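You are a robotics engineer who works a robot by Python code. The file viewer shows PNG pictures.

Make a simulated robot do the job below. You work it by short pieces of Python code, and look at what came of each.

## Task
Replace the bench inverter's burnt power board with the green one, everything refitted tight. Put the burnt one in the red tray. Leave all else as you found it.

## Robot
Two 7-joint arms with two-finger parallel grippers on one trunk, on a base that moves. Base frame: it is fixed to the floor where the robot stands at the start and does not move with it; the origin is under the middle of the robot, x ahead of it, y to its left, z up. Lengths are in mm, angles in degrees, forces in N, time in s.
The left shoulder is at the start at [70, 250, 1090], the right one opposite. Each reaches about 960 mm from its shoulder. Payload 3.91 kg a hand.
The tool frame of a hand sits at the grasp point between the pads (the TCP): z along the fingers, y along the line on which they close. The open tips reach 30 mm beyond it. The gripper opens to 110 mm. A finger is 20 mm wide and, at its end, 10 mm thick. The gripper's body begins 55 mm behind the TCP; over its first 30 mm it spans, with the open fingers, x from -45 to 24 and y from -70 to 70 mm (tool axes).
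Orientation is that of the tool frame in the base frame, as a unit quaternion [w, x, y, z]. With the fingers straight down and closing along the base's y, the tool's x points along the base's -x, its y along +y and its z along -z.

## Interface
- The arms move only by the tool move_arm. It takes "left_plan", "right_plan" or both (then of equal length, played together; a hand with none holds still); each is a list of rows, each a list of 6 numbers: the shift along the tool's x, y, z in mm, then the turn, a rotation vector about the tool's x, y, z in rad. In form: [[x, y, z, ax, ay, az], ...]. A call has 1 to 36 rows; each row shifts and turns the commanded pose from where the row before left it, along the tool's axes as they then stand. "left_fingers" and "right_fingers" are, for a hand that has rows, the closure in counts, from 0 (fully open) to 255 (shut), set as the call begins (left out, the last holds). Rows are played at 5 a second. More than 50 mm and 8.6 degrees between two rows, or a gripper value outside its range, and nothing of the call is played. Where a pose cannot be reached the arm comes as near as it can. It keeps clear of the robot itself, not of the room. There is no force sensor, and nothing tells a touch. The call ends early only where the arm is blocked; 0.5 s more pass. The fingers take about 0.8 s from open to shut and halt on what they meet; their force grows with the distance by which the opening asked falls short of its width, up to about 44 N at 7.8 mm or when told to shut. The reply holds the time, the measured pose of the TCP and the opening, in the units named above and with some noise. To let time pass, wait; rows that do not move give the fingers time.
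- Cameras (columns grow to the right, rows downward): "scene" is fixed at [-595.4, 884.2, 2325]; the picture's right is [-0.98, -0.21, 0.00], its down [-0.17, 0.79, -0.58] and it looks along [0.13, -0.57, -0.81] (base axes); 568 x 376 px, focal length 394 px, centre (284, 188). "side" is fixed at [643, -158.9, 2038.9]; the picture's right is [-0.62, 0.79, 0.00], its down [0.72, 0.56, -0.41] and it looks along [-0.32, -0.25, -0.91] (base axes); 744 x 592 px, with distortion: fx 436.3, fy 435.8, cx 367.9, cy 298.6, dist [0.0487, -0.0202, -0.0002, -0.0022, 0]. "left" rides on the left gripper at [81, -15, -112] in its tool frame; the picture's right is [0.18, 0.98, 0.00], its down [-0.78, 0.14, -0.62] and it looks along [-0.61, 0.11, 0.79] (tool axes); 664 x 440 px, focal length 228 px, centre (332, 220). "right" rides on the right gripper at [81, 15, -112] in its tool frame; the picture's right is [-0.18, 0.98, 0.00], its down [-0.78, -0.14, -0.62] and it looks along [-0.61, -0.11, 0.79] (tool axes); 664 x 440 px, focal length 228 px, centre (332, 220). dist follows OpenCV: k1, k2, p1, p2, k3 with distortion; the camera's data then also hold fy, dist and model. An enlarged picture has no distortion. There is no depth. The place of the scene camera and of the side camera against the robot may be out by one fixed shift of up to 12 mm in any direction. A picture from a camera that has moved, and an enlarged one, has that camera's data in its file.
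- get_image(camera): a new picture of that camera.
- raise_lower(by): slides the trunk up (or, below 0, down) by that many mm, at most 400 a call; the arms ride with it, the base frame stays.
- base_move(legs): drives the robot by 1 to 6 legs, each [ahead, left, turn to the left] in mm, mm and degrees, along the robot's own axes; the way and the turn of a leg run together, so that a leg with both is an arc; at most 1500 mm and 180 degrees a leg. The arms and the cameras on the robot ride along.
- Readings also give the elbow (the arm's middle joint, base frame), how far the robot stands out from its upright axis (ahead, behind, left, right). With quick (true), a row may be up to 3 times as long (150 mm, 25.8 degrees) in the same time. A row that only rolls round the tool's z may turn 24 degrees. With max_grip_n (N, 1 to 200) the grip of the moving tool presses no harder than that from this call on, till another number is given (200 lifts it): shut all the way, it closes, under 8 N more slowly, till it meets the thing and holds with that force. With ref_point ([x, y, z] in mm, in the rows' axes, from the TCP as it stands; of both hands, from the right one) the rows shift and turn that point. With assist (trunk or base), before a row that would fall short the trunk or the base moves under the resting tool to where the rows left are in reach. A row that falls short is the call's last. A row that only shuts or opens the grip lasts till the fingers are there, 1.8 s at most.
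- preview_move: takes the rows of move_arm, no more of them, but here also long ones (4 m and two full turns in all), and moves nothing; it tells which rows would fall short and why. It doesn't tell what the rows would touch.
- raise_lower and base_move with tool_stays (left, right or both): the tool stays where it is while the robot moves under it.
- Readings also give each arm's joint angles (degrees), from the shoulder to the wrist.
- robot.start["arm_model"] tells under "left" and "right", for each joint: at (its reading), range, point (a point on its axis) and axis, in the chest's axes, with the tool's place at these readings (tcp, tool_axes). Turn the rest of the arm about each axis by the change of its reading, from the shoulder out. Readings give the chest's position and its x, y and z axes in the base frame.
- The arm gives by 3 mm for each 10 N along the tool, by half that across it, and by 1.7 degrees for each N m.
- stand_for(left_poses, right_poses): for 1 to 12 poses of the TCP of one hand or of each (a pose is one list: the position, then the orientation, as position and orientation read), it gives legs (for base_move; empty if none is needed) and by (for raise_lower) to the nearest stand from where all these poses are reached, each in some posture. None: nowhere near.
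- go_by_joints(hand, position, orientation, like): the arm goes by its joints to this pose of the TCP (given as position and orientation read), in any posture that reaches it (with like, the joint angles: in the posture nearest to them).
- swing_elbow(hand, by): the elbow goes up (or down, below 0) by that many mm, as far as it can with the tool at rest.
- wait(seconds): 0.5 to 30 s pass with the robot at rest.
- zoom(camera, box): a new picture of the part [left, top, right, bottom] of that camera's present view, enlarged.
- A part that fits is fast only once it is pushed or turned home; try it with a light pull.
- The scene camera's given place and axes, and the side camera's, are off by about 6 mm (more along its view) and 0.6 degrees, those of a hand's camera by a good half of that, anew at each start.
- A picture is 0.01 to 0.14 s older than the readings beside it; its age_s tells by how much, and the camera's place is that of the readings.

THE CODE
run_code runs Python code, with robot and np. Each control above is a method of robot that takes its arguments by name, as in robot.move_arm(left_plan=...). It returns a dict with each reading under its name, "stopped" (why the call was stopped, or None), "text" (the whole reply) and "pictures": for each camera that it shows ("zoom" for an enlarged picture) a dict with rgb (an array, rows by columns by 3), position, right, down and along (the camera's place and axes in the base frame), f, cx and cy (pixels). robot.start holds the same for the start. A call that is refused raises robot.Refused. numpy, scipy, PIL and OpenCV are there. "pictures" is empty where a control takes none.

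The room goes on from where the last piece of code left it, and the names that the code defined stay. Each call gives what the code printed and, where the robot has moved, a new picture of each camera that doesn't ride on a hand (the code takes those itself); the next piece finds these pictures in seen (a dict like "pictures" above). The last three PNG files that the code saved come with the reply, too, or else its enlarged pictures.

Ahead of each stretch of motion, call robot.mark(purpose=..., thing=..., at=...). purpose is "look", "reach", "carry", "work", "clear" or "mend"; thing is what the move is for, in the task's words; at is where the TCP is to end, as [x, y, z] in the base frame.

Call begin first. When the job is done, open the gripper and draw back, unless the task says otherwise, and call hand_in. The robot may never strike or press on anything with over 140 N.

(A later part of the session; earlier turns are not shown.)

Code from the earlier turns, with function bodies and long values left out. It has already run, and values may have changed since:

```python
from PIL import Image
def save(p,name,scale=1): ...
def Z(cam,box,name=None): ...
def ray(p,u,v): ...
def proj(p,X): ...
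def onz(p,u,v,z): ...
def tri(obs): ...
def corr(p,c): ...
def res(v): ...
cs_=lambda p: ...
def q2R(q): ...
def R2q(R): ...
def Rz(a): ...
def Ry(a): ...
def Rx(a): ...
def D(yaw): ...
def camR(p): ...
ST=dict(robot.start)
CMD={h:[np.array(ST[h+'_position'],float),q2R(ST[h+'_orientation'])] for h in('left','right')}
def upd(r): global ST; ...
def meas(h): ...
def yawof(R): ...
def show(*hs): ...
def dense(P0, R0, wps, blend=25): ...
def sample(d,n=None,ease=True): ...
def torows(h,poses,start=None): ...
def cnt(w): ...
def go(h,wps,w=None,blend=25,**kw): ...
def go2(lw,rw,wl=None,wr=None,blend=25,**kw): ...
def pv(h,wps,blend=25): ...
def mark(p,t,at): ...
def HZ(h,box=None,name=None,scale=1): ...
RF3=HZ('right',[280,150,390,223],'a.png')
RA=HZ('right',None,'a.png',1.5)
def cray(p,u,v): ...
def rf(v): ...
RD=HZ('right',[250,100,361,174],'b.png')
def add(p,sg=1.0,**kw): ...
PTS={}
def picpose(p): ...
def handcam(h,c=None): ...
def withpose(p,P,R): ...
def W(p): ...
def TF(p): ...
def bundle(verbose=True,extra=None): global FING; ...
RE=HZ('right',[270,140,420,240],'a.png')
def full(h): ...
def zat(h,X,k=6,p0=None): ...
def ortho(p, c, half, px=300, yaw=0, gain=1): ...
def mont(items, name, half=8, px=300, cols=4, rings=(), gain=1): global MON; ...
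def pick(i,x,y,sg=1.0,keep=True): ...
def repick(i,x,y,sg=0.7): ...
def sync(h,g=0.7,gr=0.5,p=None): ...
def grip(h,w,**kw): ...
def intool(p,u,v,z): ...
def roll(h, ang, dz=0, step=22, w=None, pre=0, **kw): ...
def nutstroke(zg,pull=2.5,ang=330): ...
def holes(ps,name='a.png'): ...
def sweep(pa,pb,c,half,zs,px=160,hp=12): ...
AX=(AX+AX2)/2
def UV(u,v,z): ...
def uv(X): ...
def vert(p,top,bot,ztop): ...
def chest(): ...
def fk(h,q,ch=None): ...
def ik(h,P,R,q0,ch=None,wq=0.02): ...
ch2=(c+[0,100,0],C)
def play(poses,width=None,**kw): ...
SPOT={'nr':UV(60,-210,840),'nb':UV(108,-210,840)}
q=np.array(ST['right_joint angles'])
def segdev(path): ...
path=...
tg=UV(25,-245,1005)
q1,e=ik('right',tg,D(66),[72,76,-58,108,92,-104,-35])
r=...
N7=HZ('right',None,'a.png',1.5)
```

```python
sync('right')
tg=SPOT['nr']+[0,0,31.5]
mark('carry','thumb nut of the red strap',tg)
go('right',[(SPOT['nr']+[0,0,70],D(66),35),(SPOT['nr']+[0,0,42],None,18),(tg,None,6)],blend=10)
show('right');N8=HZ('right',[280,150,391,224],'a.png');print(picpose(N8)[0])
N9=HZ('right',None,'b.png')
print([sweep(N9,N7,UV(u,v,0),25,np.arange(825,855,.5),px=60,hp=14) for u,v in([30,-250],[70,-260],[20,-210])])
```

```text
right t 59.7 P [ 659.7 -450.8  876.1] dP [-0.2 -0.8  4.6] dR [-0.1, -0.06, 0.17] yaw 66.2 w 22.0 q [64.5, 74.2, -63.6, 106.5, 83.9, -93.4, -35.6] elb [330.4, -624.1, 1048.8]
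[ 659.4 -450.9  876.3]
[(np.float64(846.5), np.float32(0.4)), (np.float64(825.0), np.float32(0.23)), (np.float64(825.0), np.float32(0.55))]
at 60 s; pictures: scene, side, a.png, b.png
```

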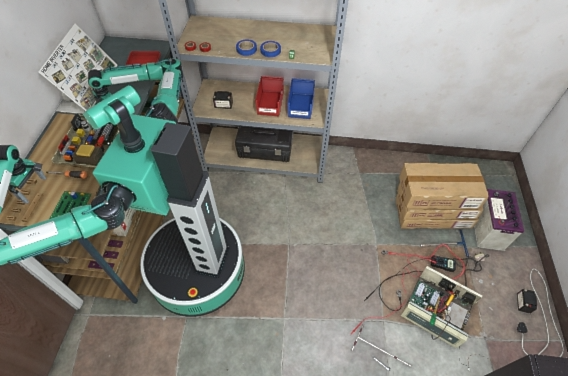

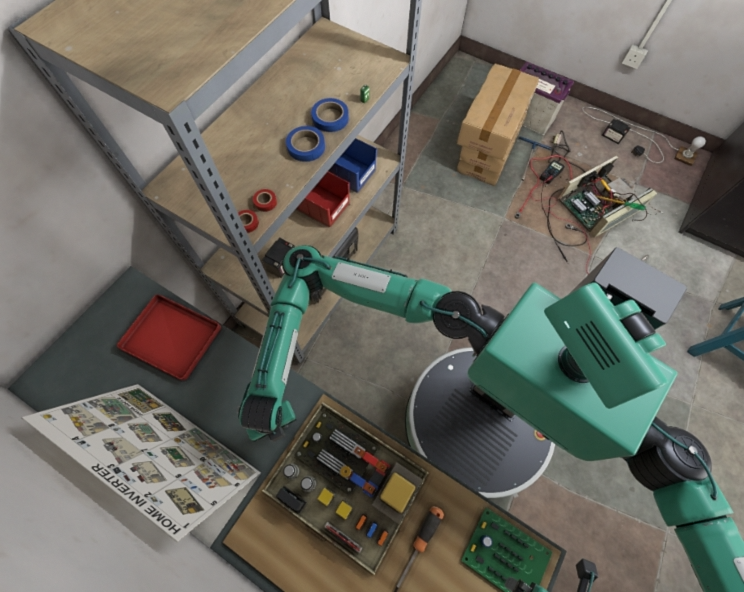

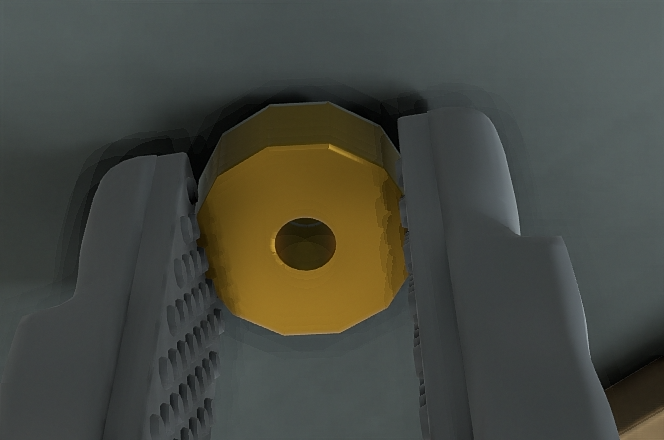

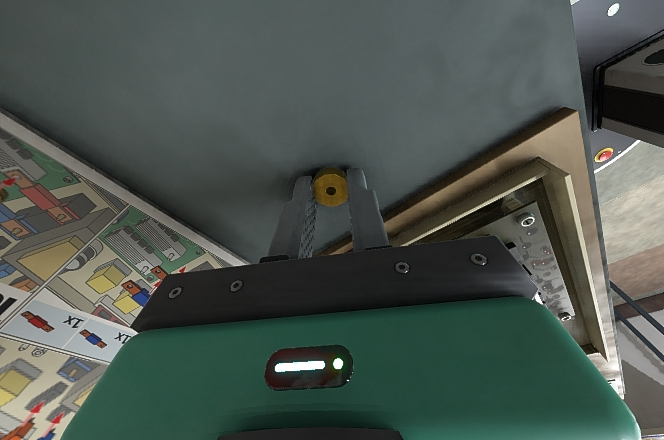

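```python
SPOT['nr']=np.r_[picpose(N8)[0][:2],840];SPOTY={'nr':66.0}
NB=PTS['nb'].copy();NR=PTS['nr'].copy()
q1,e=ik('right',NB+[0,0,24],D(0),[80,45,-70,110,85,-95,50]);print(q1)
P=CMD['right'][0]
mark('clear','thumb nut of the red strap',P+[0,0,60])
play({'right':[(P+[0,0,4.3],CMD['right'][1])]})
grip('right',34)
P=CMD['right'][0];y0=-94.7
wp=[(P+[0,0,20],None,20),(P+[0,0,70],D(50)),(UV(58,-130,975),D(-5)),(NB+[0,-30,62],D(-75)),(NB+[0,0,45],D(y0),20)]
mark('reach','thumb nut on the blue strap',NB+[0,0,45])
go('right',wp,blend=15);show('right')
p0=full('right')
its=[(zat('right',PTS[k],p0=p0),k,PTS[k],14 if k[0]=='n' else 7) for k in('nb','pr','pb','B','D','C')]
mont(its,'a.png',cols=3);save(p0,'b.png',1.5)
```

```text
[  78.7   55.1  -71.5  119.    88.8 -101.1   62.8]
right t 65.8 P [ 632.8 -240.8  952.3] dP [-0.8  0.9 -0.5] dR [-0.08, -0.08, 0.08] yaw -94.6 w 34.0 q [79.9, 54.6, -69.1, 119.8, 90.9, -103.8, 158.9] elb [452.5, -555.8, 1058.0]
at 66 s; pictures: scene, side, a.png, b.png
```

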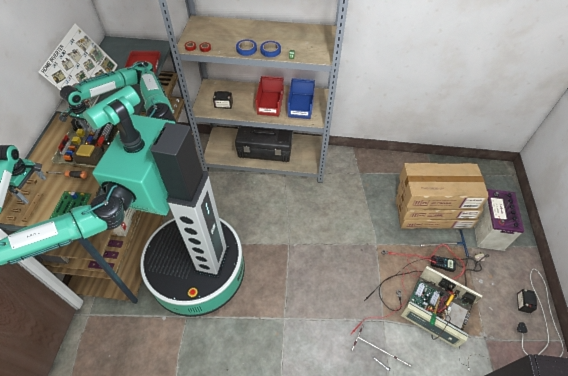

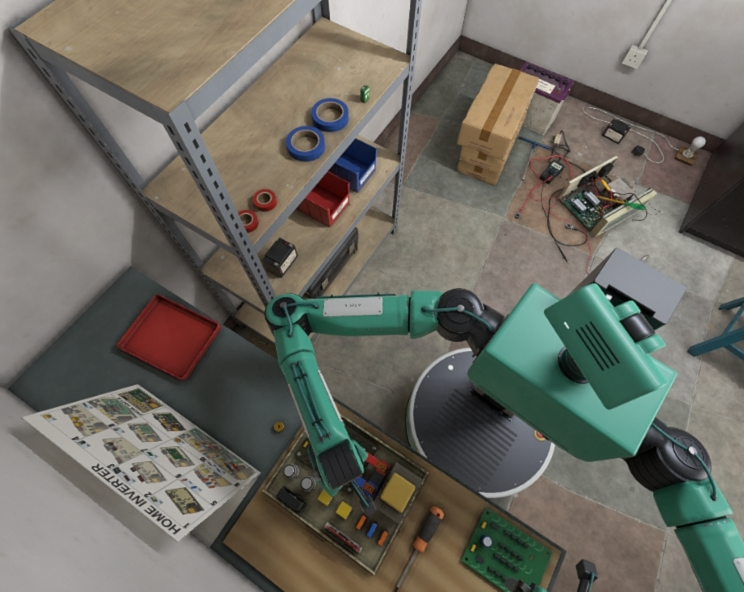

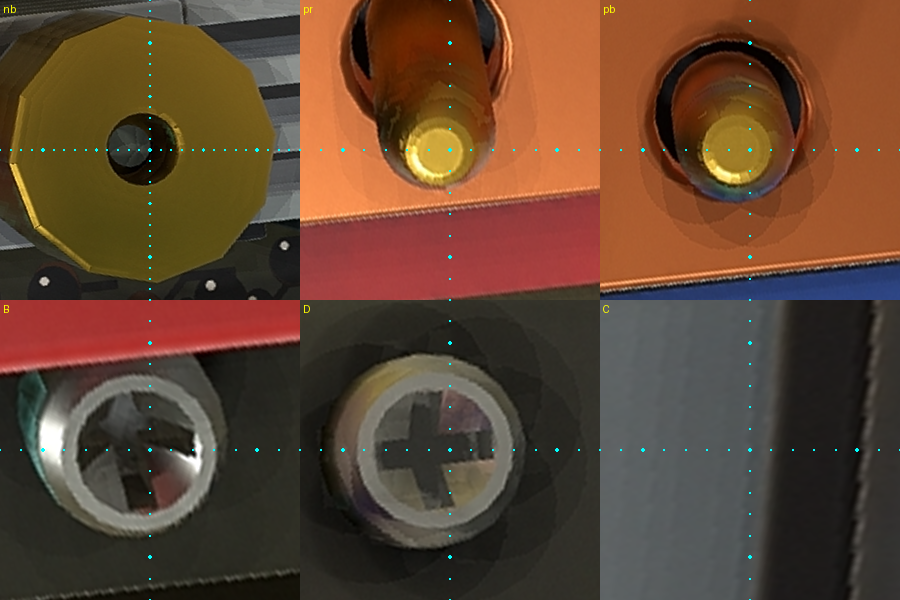

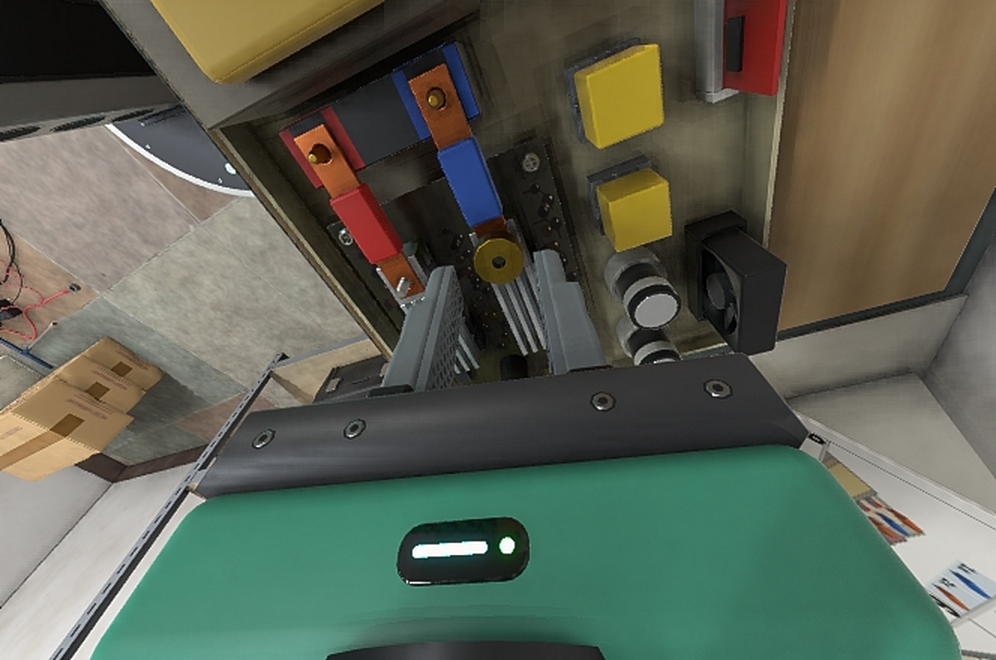

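```python
for i,xy in enumerate([(143,148),(437,151),(736,150),(139,452),(434,449)]): pick(i,*xy,sg=0.7)
bundle(False);NB=PTS['nb'].copy();NR=PTS['nr'].copy();print(NR,NB)
sync('right',1,0.6)
tg=NB+[0,0,23.3]
mark('reach','thumb nut on the blue strap',tg)
go('right',[(tg,D(y0),10)])
Nb=[HZ('right',[280,150,391,224])]
mark('work','thumb nut on the blue strap',tg+[0,0,4])
roll('right',324,dz=0.9,step=21,w=0,pre=1);show('right');Nb.append(HZ('right',[280,150,391,224]))
holes(Nb);save(Nb[-1],'b.png')
```

```text
[ 577.8 -247.5  907.7] [ 633.7 -241.6  907.5]
right t 71.4 P [ 633.2 -241.3  931.5] dP [-0.5  0.3 -0.2] dR [-0.1, 0.21, -0.01] yaw -130.7 w 22.9 q [79.4, 55.0, -71.6, 119.9, 89.4, -101.5, -165.5] elb [450.3, -558.9, 1052.2]
at 71 s; pictures: scene, side, a.png, b.png
```

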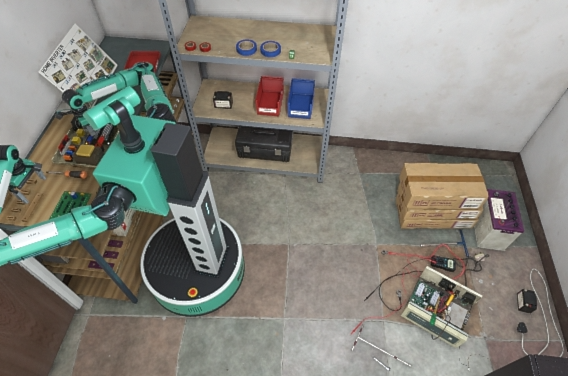

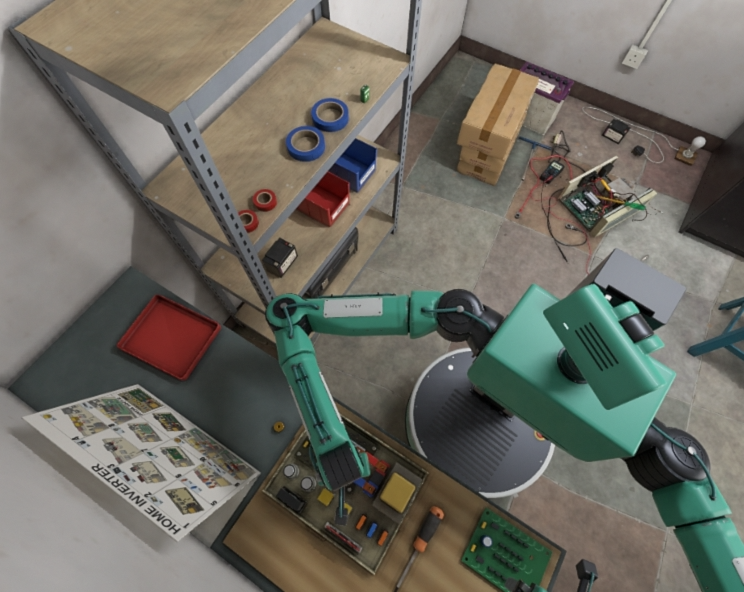

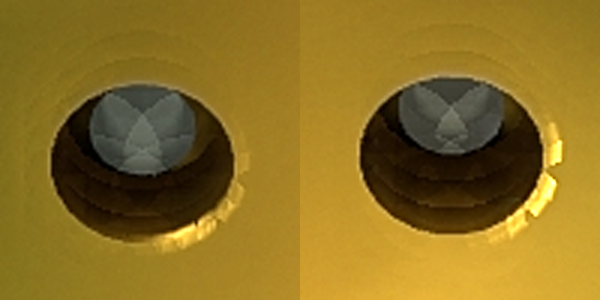

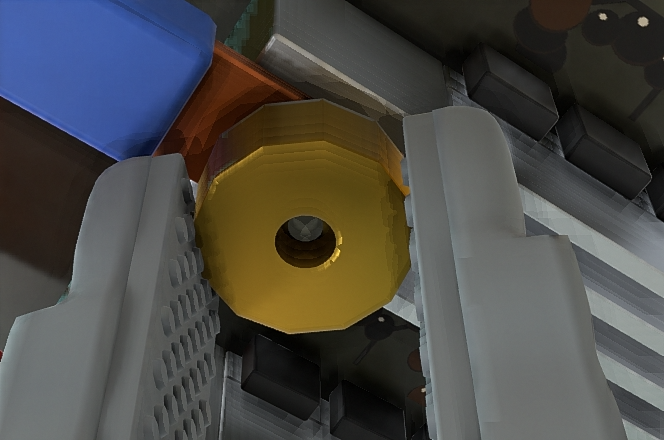

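```python
zg=CMD['right'][0][2]-0.2
for i in range(3):
    Nb.append(nutstroke(zg,pull=0));zg+=0.92
Nb.append(nutstroke(zg,pull=3,ang=180))
print('lag',picpose(Nb[-1])[0][2]-CMD['right'][0][2])
holes(Nb[-4:]);save(Nb[-1],'b.png')
```

```text
right t 79.2 P [ 633.5 -242.   933. ] dP [-0.2 -0.4  0.5] dR [-0.14, 0.31, -0.01] yaw -130.7 w 22.2 q [79.3, 55.1, -71.6, 119.9, 89.4, -101.5, -165.6] elb [451.6, -559.5, 1050.9]
right t 86.8 P [ 633.3 -242.   935.4] dP [-0.4 -0.4  2. ] dR [0.06, 0.15, 0.39] yaw -130.3 w 23.4 q [78.7, 55.1, -70.8, 119.9, 89.3, -101.8, -165.9] elb [450.6, -555.9, 1052.6]
right t 94.6 P [ 634.  -242.   935.8] dP [ 0.3 -0.4  1.5] dR [-0.05, 0.1, 0.5] yaw -130.2 w 23.8 q [80.0, 55.1, -71.2, 119.8, 90.2, -102.0, -166.1] elb [453.1, -553.6, 1051.3]
right t 99.8 P [ 634.5 -241.   938.9] dP [0.8 0.6 1.1] dR [0.2, -0.16, 0.6] yaw -130.1 w 23.8 q [78.8, 55.0, -70.0, 119.9, 89.5, -102.1, -166.2] elb [451.5, -558.7, 1052.9]
lag 1.8503135762414331
at 100 s; pictures: scene, side, a.png, b.png
```

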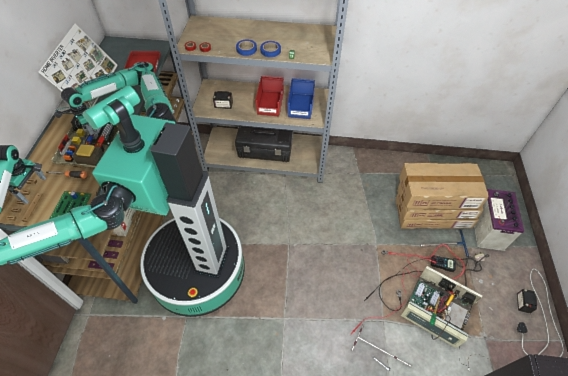

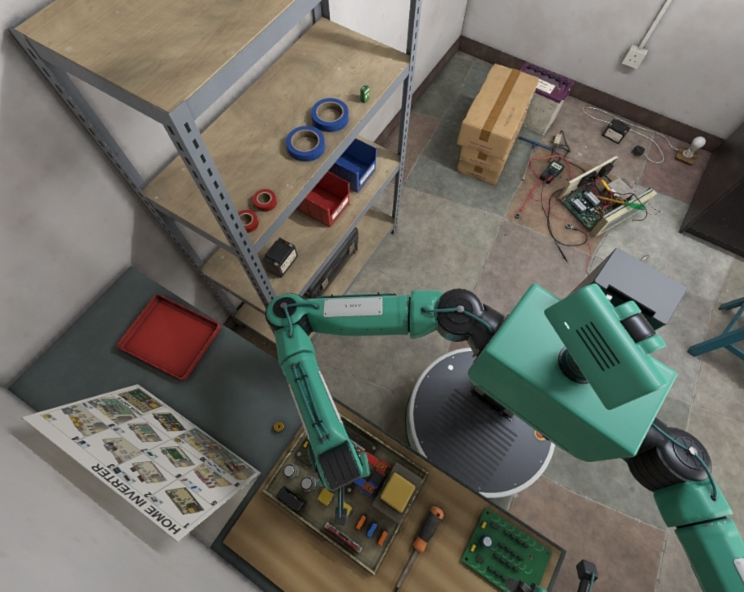

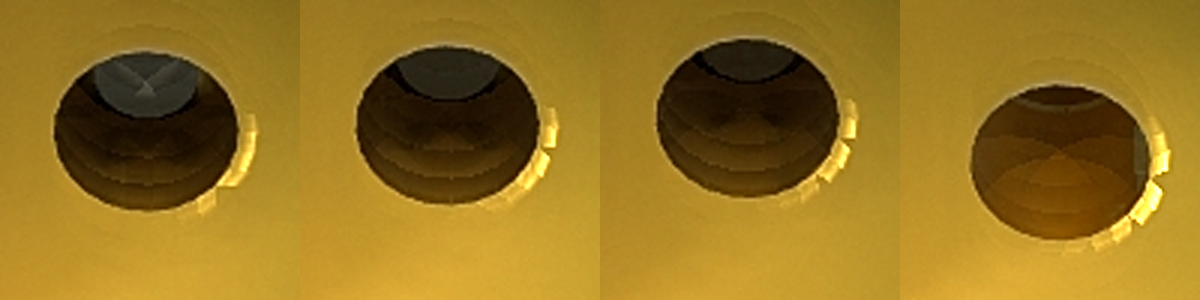

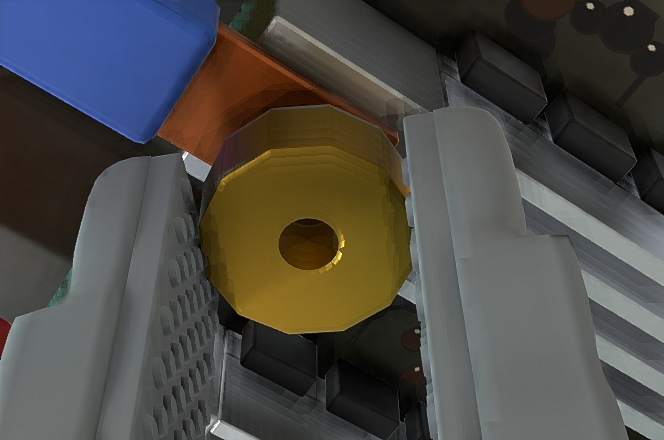

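```python
def carry(h,to,yaw,zc,lift=15,low=12,yw_mid=None,v=40):
    P,R=CMD[h];y0=yawof(R);to=np.array(to,float)
    if yw_mid is None: yw_mid=y0+((yaw-y0+180)%360-180)/2
    mid=(P+to)/2;mid[2]=zc
    a=P*0.85+to*0.15;a[2]=zc-6;b=P*0.08+to*0.92;b[2]=max(zc-15,to[2]+low+15)
    d1=(yw_mid-y0+180)%360-180;d2=(yaw-yw_mid+180)%360-180
    return [(P+[0,0,lift],None,10),(np.r_[P[:2],max(zc-14,P[2]+lift+3)],None,25),(a,D(y0+d1*.35),v),(mid,D(yw_mid),v),(b,D(yaw-d2*.3),v),(to+[0,0,low+15],D(yaw),30),(to+[0,0,low],None,15),(to,None,6)]
sync('right',0.8)
tg=SPOT['nb']+[0,0,36]
mark('carry','thumb nut of the blue strap',tg)
go('right',carry('right',tg,66,978,yw_mid=148),blend=8);show('right')
N8=HZ('right',[280,150,391,224],'a.png');print(picpose(N8)[0])
```

```text
right t 105.7 P [ 706.6 -447.1  877.4] dP [-1.  -2.2  1.4] dR [-0.28, 0.23, 0.08] yaw 66.1 w 23.8 q [73.6, 68.3, -72.1, 98.0, 84.2, -93.6, -37.5] elb [368.3, -608.1, 1048.7]
[ 706.2 -447.1  878.1]
at 106 s; pictures: scene, side, a.png
```

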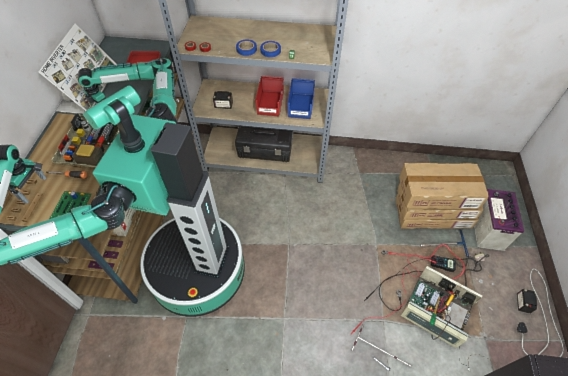

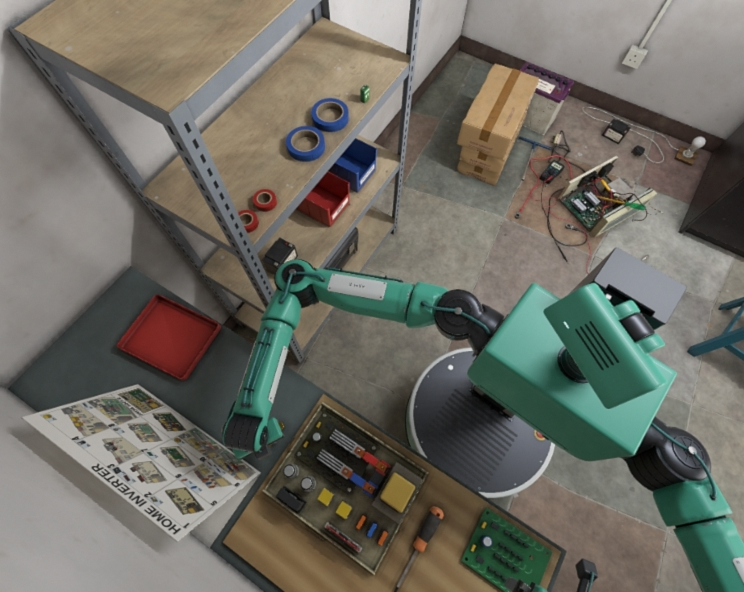

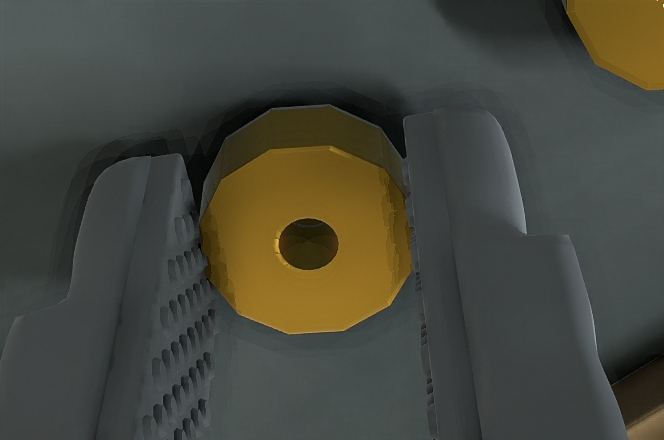

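```python
SPOT['nb']=np.r_[picpose(N8)[0][:2],840];SPOTY['nb']=66.0
sync('right',0.8)
P,R=CMD['right']
mark('clear','thumb nut of the blue strap',P+[0,0,60])
play({'right':[(P+[0,0,-1.3],R)]});grip('right',32)
O=PTS['nr'].copy()
P=CMD['right'][0];tg=UV(56.1,35.1,945);YS=AX+90
mark('reach','blue strap',tg)
go('right',[(P+[0,0,20],None,20),(P+[-5,10,75],D(70)),(UV(75,-110,975),D(82)),(tg+[0,-12,20],D(YS)),(tg,D(YS),20)],blend=15);show('right')
p0=full('right');save(p0,'b.png',1.5)
PTS['sr']=UV(0,0,905.3);PTS['sb']=UV(56.1,0,905.3)
its=[(zat('right',PTS[k],p0=p0),k,PTS[k],7) for k in('sr','sb','pr','pb','A','B','C','D')]
mont(its,'a.png',cols=4)
K1=HZ('right',[250,100,450,233],'c.png')
```

```text
right t 110.6 P [ 631.  -206.4  945.3] dP [1.1 0.2 0.3] dR [-0.17, 0.15, -0.12] yaw 96.0 w 32.3 q [81.2, 49.9, -71.6, 119.9, 90.7, -103.1, -26.8] elb [478.9, -536.2, 1053.1]
at 111 s; pictures: scene, side, b.png, a.png, c.png
```

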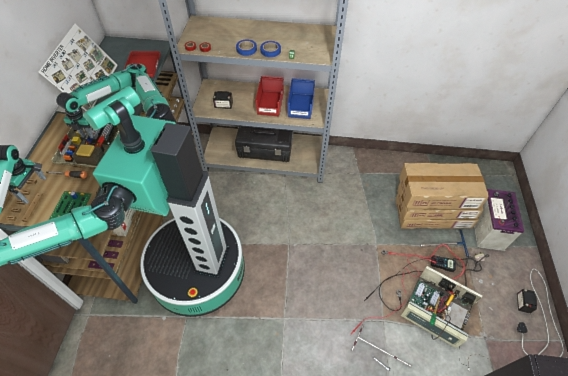

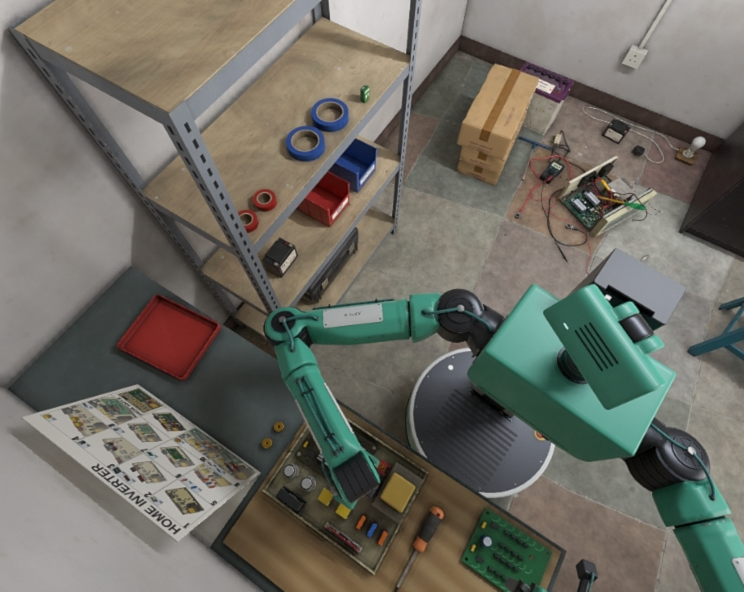

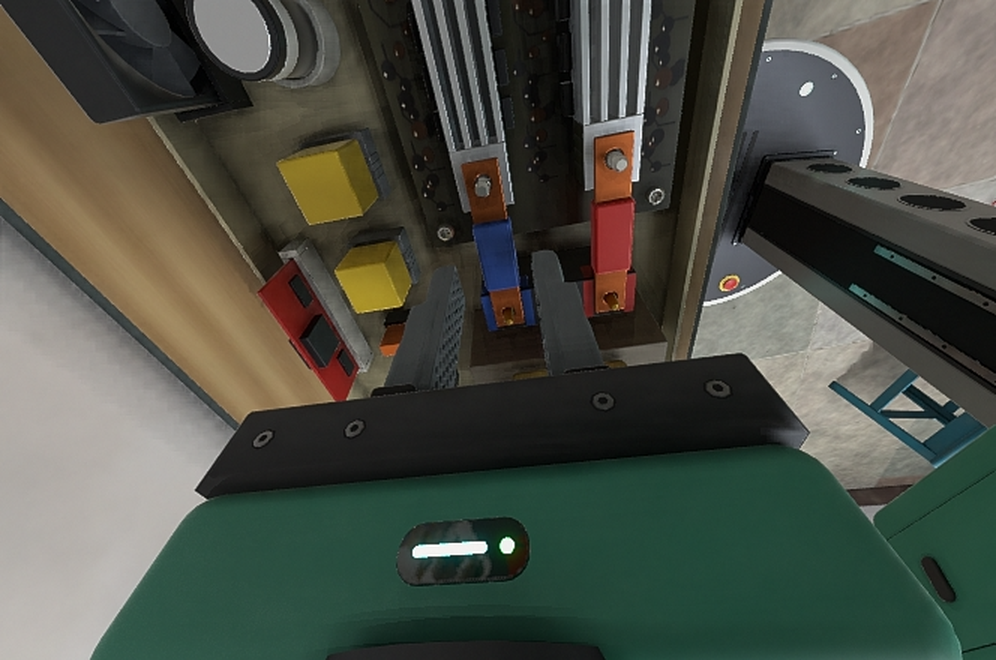

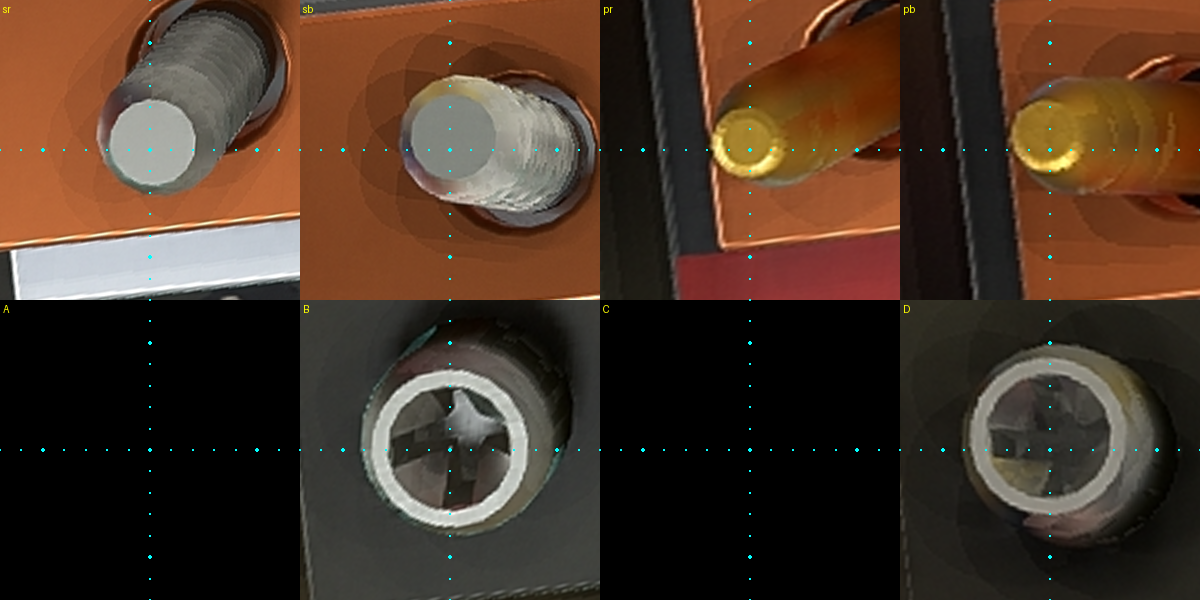

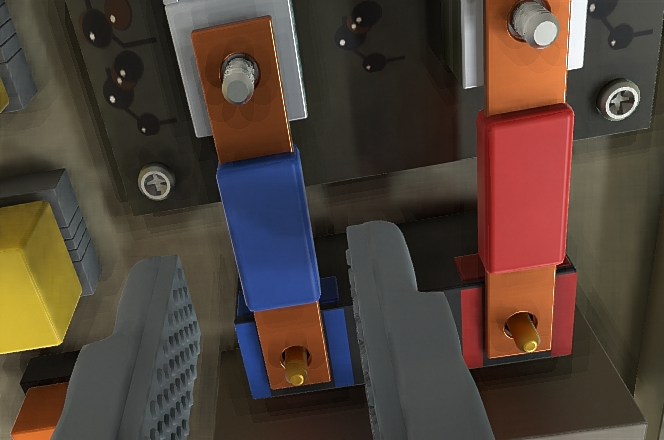

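```python
for i,xy in {0:(153,142),1:(454,137),2:(749,143),3:(1048,136),5:(450,448),7:(1048,436)}.items(): pick(i,*xy,sg=0.7)
bundle(False);O=PTS['nr'].copy()
for k in('sr','sb','nb','pr','pb','B','D'): print(k,PTS.get(k),uv(PTS[k]))
sync('right',1,0.6)
tg=np.r_[((PTS['nb']+PTS['pb'])/2)[:2],920.3]
mark('reach','blue strap',tg)
go('right',[(tg,D(YS),10)],w=29)
grip('right',0);show('right')
GR={}
KB=HZ('right',[250,100,450,260],'a.png');GR['blue']=picpose(KB);print(GR['blue'][0])
mark('carry','blue strap',tg+[0,0,22])
go('right',[(tg+[0,0,22],None,7)]);show('right')
KB2=HZ('right',[250,100,450,260],'b.png')
```

```text
sr [ 577.8 -247.5  905.3] [ -0.1   0.1 905.3]
sb [ 633.6 -241.5  905.3] [ 56.    0.1 905.3]
nb [ 633.8 -241.7  907.5] [ 56.2  -0.1 907.5]
pr [ 570.4 -177.7  902.8] [ -0.1  70.3 902.8]
pb [ 626.2 -171.8  902.8] [ 56.1  70.2 902.8]
B [ 547.  -222.6  870.3] [-28.1  28.1 870.3]
D [ 658.8 -210.7  870.4] [ 84.3  28.  870.4]
right t 112.4 P [ 629.1 -209.3  920.4] dP [-0.9 -2.5  0.1] dR [0.09, -0.08, -0.21] yaw 95.9 w 16.8 q [78.6, 50.8, -72.6, 120.4, 88.0, -100.8, -27.6] elb [472.8, -540.4, 1044.6]
[ 629.4 -208.6  920.6]
right t 113.8 P [ 630.7 -206.1  942.7] dP [0.7 0.7 0.4] dR [0.08, 0.09, -0.21] yaw 95.9 w 16.8 q [80.5, 50.3, -71.2, 120.1, 90.4, -102.8, -27.2] elb [475.3, -536.7, 1051.3]
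at 114 s; pictures: scene, side, a.png, b.png
```

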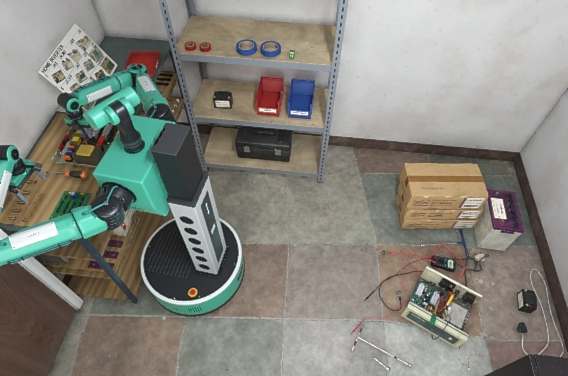

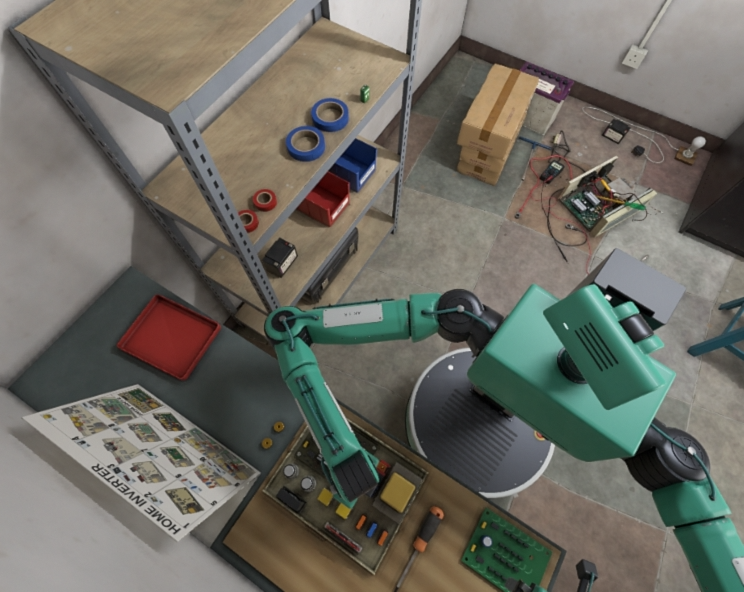

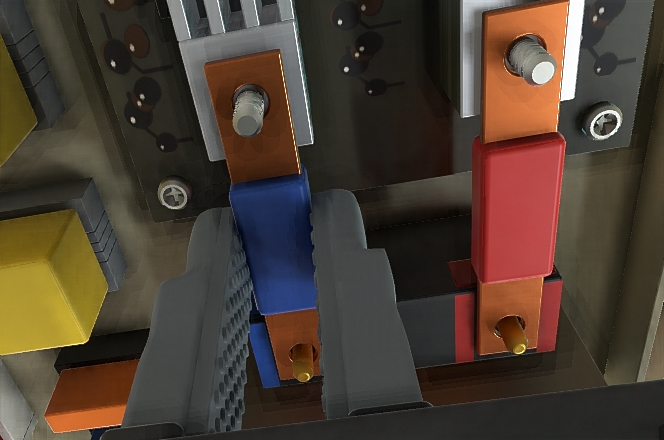

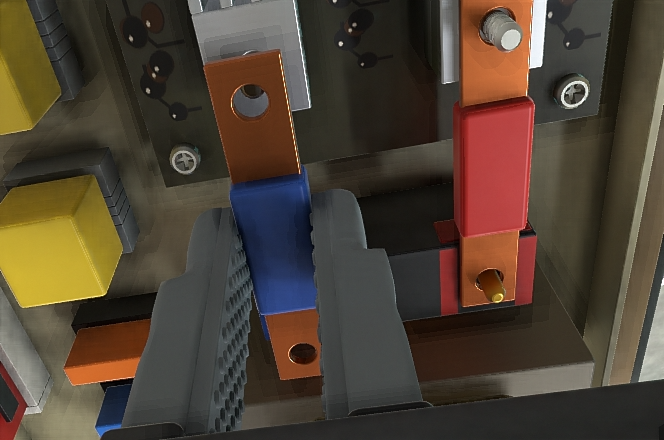

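```python
def over(h,to,yaw,zc,low=12,v=40,vend=6):
    # from a hover, across at height zc, and straight down to 'to'
    P,R=CMD[h];y0=yawof(R);to=np.array(to,float);d=(yaw-y0+180)%360-180
    a=P*0.88+to*0.12;a[2]=zc-4;b=P*0.12+to*0.88;b[2]=zc-4;m=(P+to)/2;m[2]=zc
    w=[(np.r_[P[:2],max(P[2]+2,zc-25)],None,25),(a,D(y0+d*.12),v),(m,D(y0+d*.5),v),(b,D(y0+d*.88),v),(to+[0,0,low+12],D(yaw),32),(to+[0,0,low],None,15)]
    return w+([(to,None,vend)] if low>0 else [])
SPOT['blue']=UV(10,-280,840)
tg=SPOT['blue']+[0,0,31.3]
mark('carry','blue strap',tg)
go('right',over('right',tg,YS,968),blend=12);show('right')
p=HZ('right',[250,100,450,260],'a.png');print(picpose(p)[0]);SPOT['blue']=np.r_[picpose(p)[0][:2],840]
```

```text
right t 116.8 P [ 617.4 -526.6  872. ] dP [-0.4 -1.7  0.7] dR [0.0, 0.0, -0.29] yaw 95.8 w 16.8 q [69.4, 85.1, -71.6, 106.0, 87.7, -88.2, -75.2] elb [264.4, -638.4, 1072.8]
[ 617.1 -526.3  872.7]
at 117 s; pictures: scene, side, a.png
```

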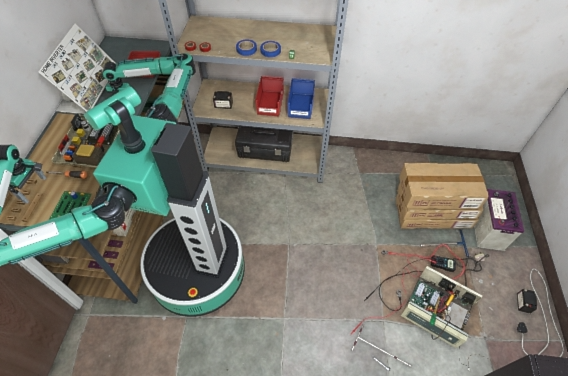

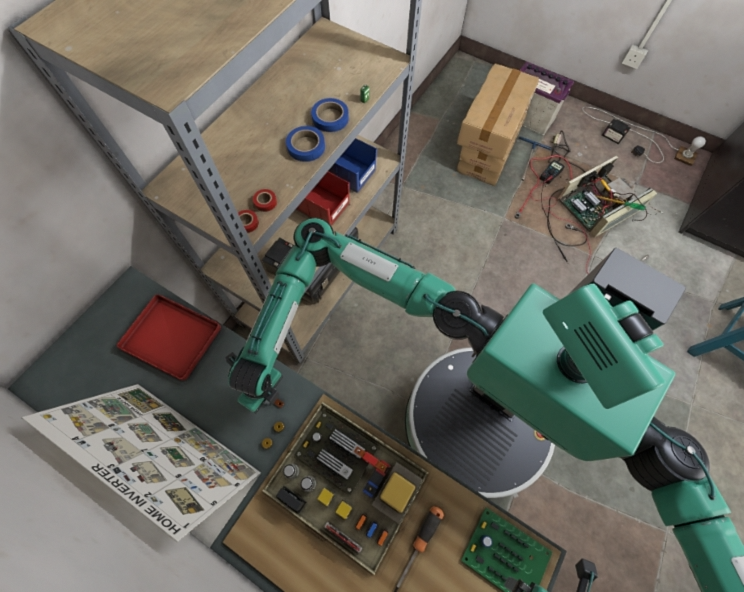

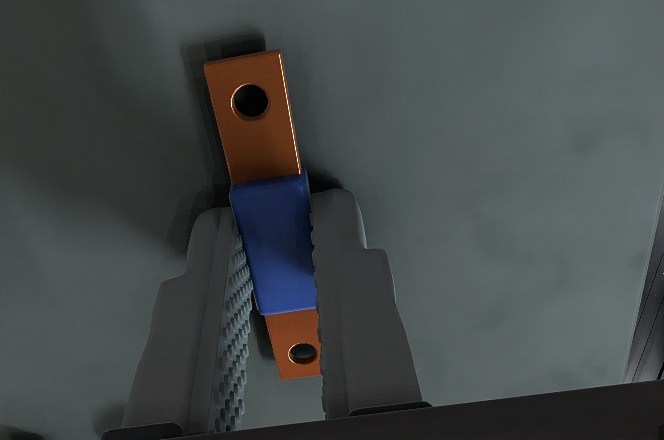

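```python
mark('clear','blue strap',CMD['right'][0]+[0,0,60])
grip('right',29)
tg=np.r_[((PTS['nr']+PTS['pr'])/2)[:2],920.3]
mark('reach','red strap',tg)
go('right',over('right',tg+[0.5,1.5,0],YS,965),blend=12);show('right')
p=HZ('right',[250,100,450,260],'a.png');print(picpose(p)[0]-tg)
```

```text
right t 120.9 P [ 573.7 -211.7  919.1] dP [-1.  -0.6 -1.2] dR [0.08, 0.09, -0.29] yaw 95.8 w 28.9 q [78.2, 54.8, -72.5, 130.0, 89.7, -100.3, -21.8] elb [451.5, -556.9, 1044.6]
[-0.6  1.5 -0.5]
at 121 s; pictures: scene, side, a.png
```

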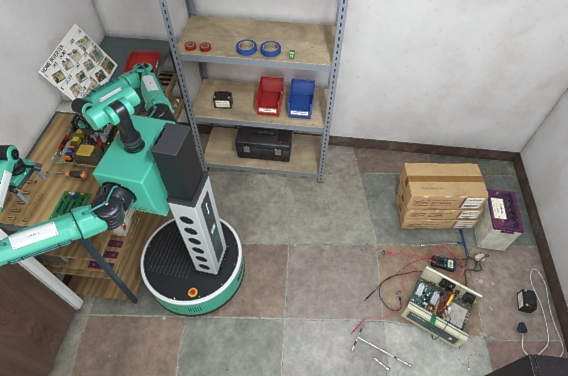

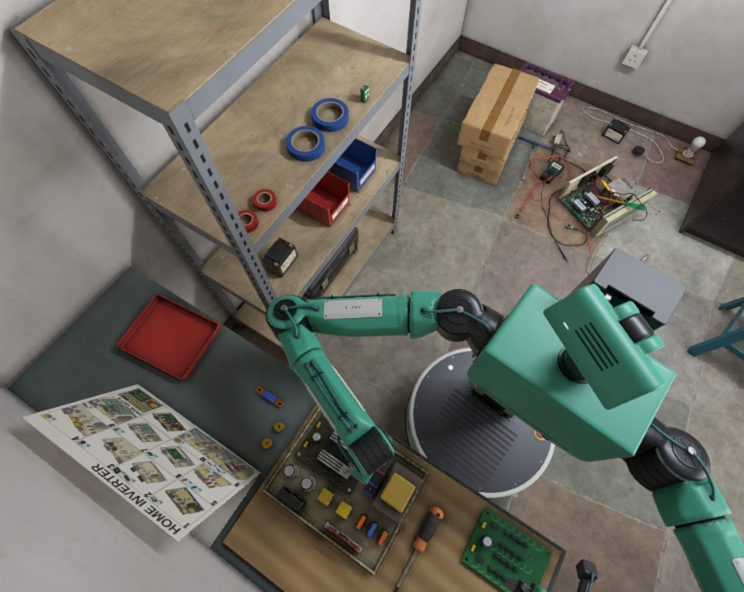

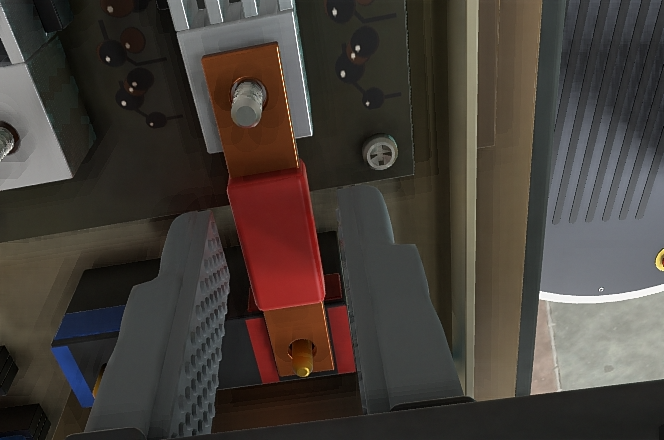

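```python
grip('right',0)
KR=HZ('right',[250,100,450,260]);GR['red']=picpose(KR);print(GR['red'][0])
SPOT['red']=UV(48,-285,840);tg=SPOT['red']+[0,0,31]
P=CMD['right'][0]
mark('carry','red strap',tg)
go('right',[(P+[0,0,16],None,7)]+over('right',tg,YS,968),blend=8);show('right')
p=HZ('right',[250,100,450,260],'a.png');print(picpose(p)[0]);SPOT['red']=np.r_[picpose(p)[0][:2],840]
S4=HZ('side',[295,405,419,504],'b.png')
Image.fromarray(np.hstack([ortho(W_,UV(28,-40,892),65,600,AX,1.3) for W_ in(S4,RA if False else RD)])).save('c.png')
```

```text
[ 573.5 -210.6  919.4]
right t 125.1 P [ 656.4 -527.3  871.3] dP [ 0.3 -1.4  0.3] dR [0.0, 0.0, -0.29] yaw 95.8 w 16.6 q [68.7, 79.6, -69.6, 99.7, 86.1, -89.9, -76.5] elb [297.3, -632.2, 1065.0]
[ 656.2 -526.9  871.5]
at 125 s; pictures: scene, side, a.png, b.png, c.png
```

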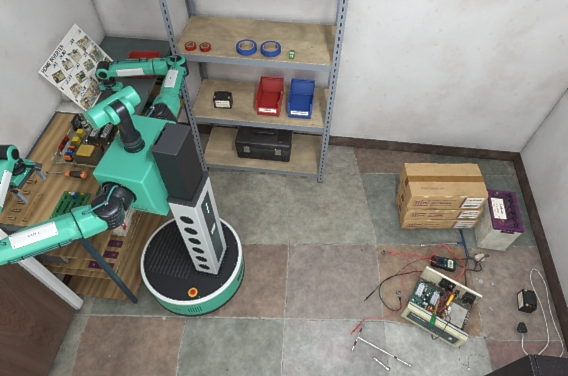

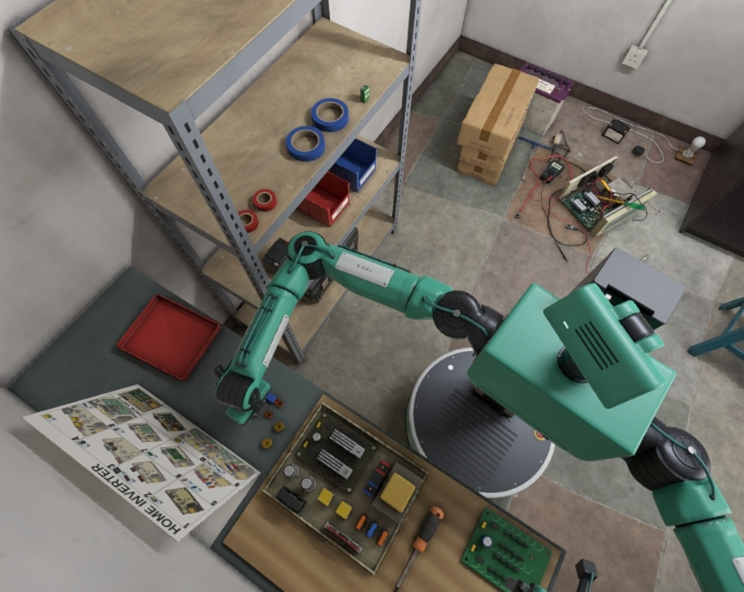

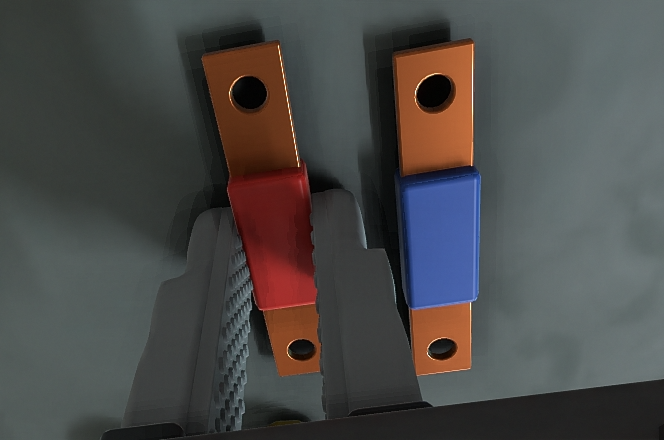

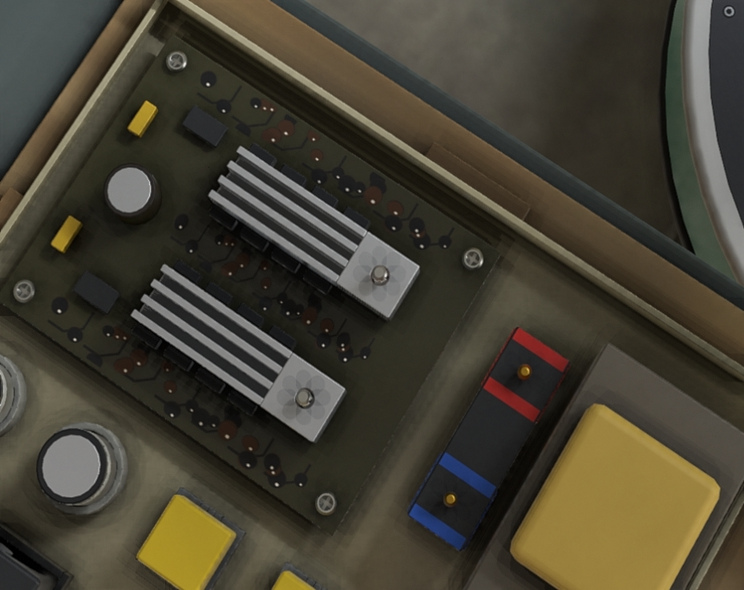

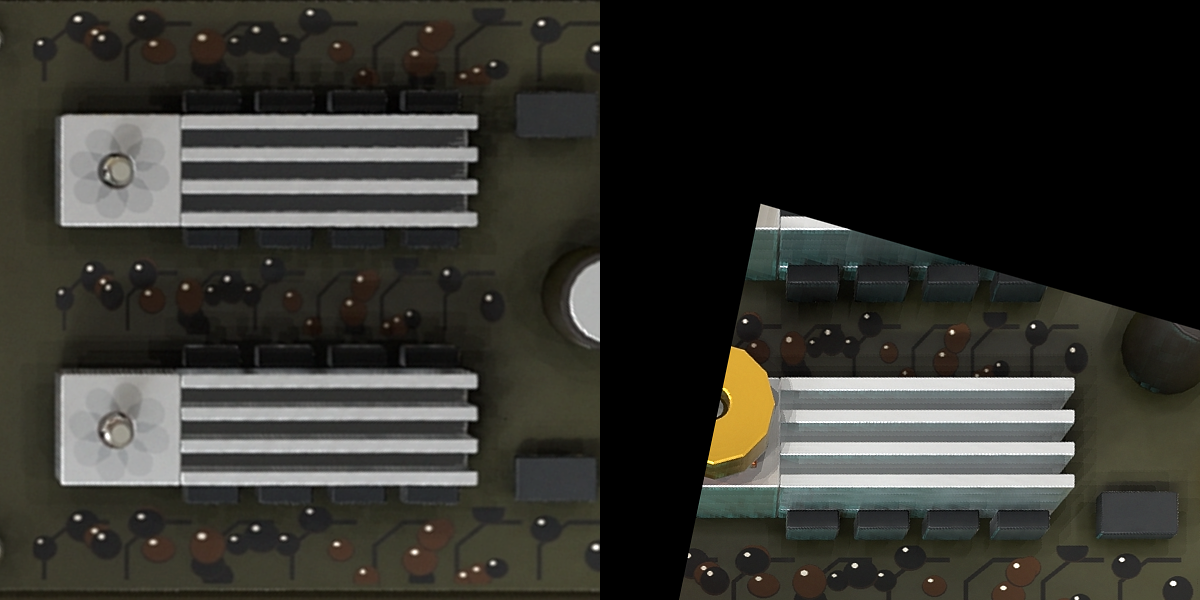

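```python
print('board z',sweep(S4,RD,UV(-25,-70,0),9,np.arange(855,875,.25),px=100,hp=10),sweep(S4,RE,UV(-25,-20,0),9,np.arange(855,875,.25),px=100,hp=10),sweep(S4,RF3,UV(-25,0,0),9,np.arange(855,875,.25),px=100,hp=10))
print('fin z',sweep(S4,RD,UV(0,-45,0),9,np.arange(885,897,.25),px=100,hp=10))
mark('clear','red strap',CMD['right'][0]+[0,0,60])
grip('right',29)
P=CMD['right'][0];YK=AX-90
tg=UV(56.1,-28,935)
mark('reach','far heat sink',tg)
go('right',[(P+[0,0,22],None,20)],blend=0) if False else None
wp=[(P+[0,0,22],None,20),(P+[-3,12,70],D(78)),(UV(52,-170,965),D(10)),(UV(56,-60,965),D(-62)),(tg+[0,0,18],D(YK),25),(tg,None,12)]
ps=sample(dense(*CMD['right'],wp,12))
play({'right':ps[:4]+ps[4:]},None);show('right')
p0=full('right');save(p0,'b.png',1.5)
its=[(zat('right',PTS[k],p0=p0),k,PTS[k],7) for k in('sr','sb','pr','pb','B','D')]
mont(its,'a.png',cols=3)
```

```text
board z (np.float64(866.5), np.float32(0.74)) (np.float64(865.75), np.float32(0.68)) (np.float64(866.25), np.float32(0.74))
fin z (np.float64(890.5), np.float32(0.94))
right t 131.6 P [ 636.9 -271.1  932.5] dP [ 0.2 -1.6 -2.5] dR [0.07, 0.25, 0.04] yaw -83.8 w 28.7 q [79.7, 58.7, -71.3, 119.0, 90.2, -101.2, 143.4] elb [433.6, -573.1, 1053.0]
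at 132 s; pictures: scene, side, b.png, a.png
```

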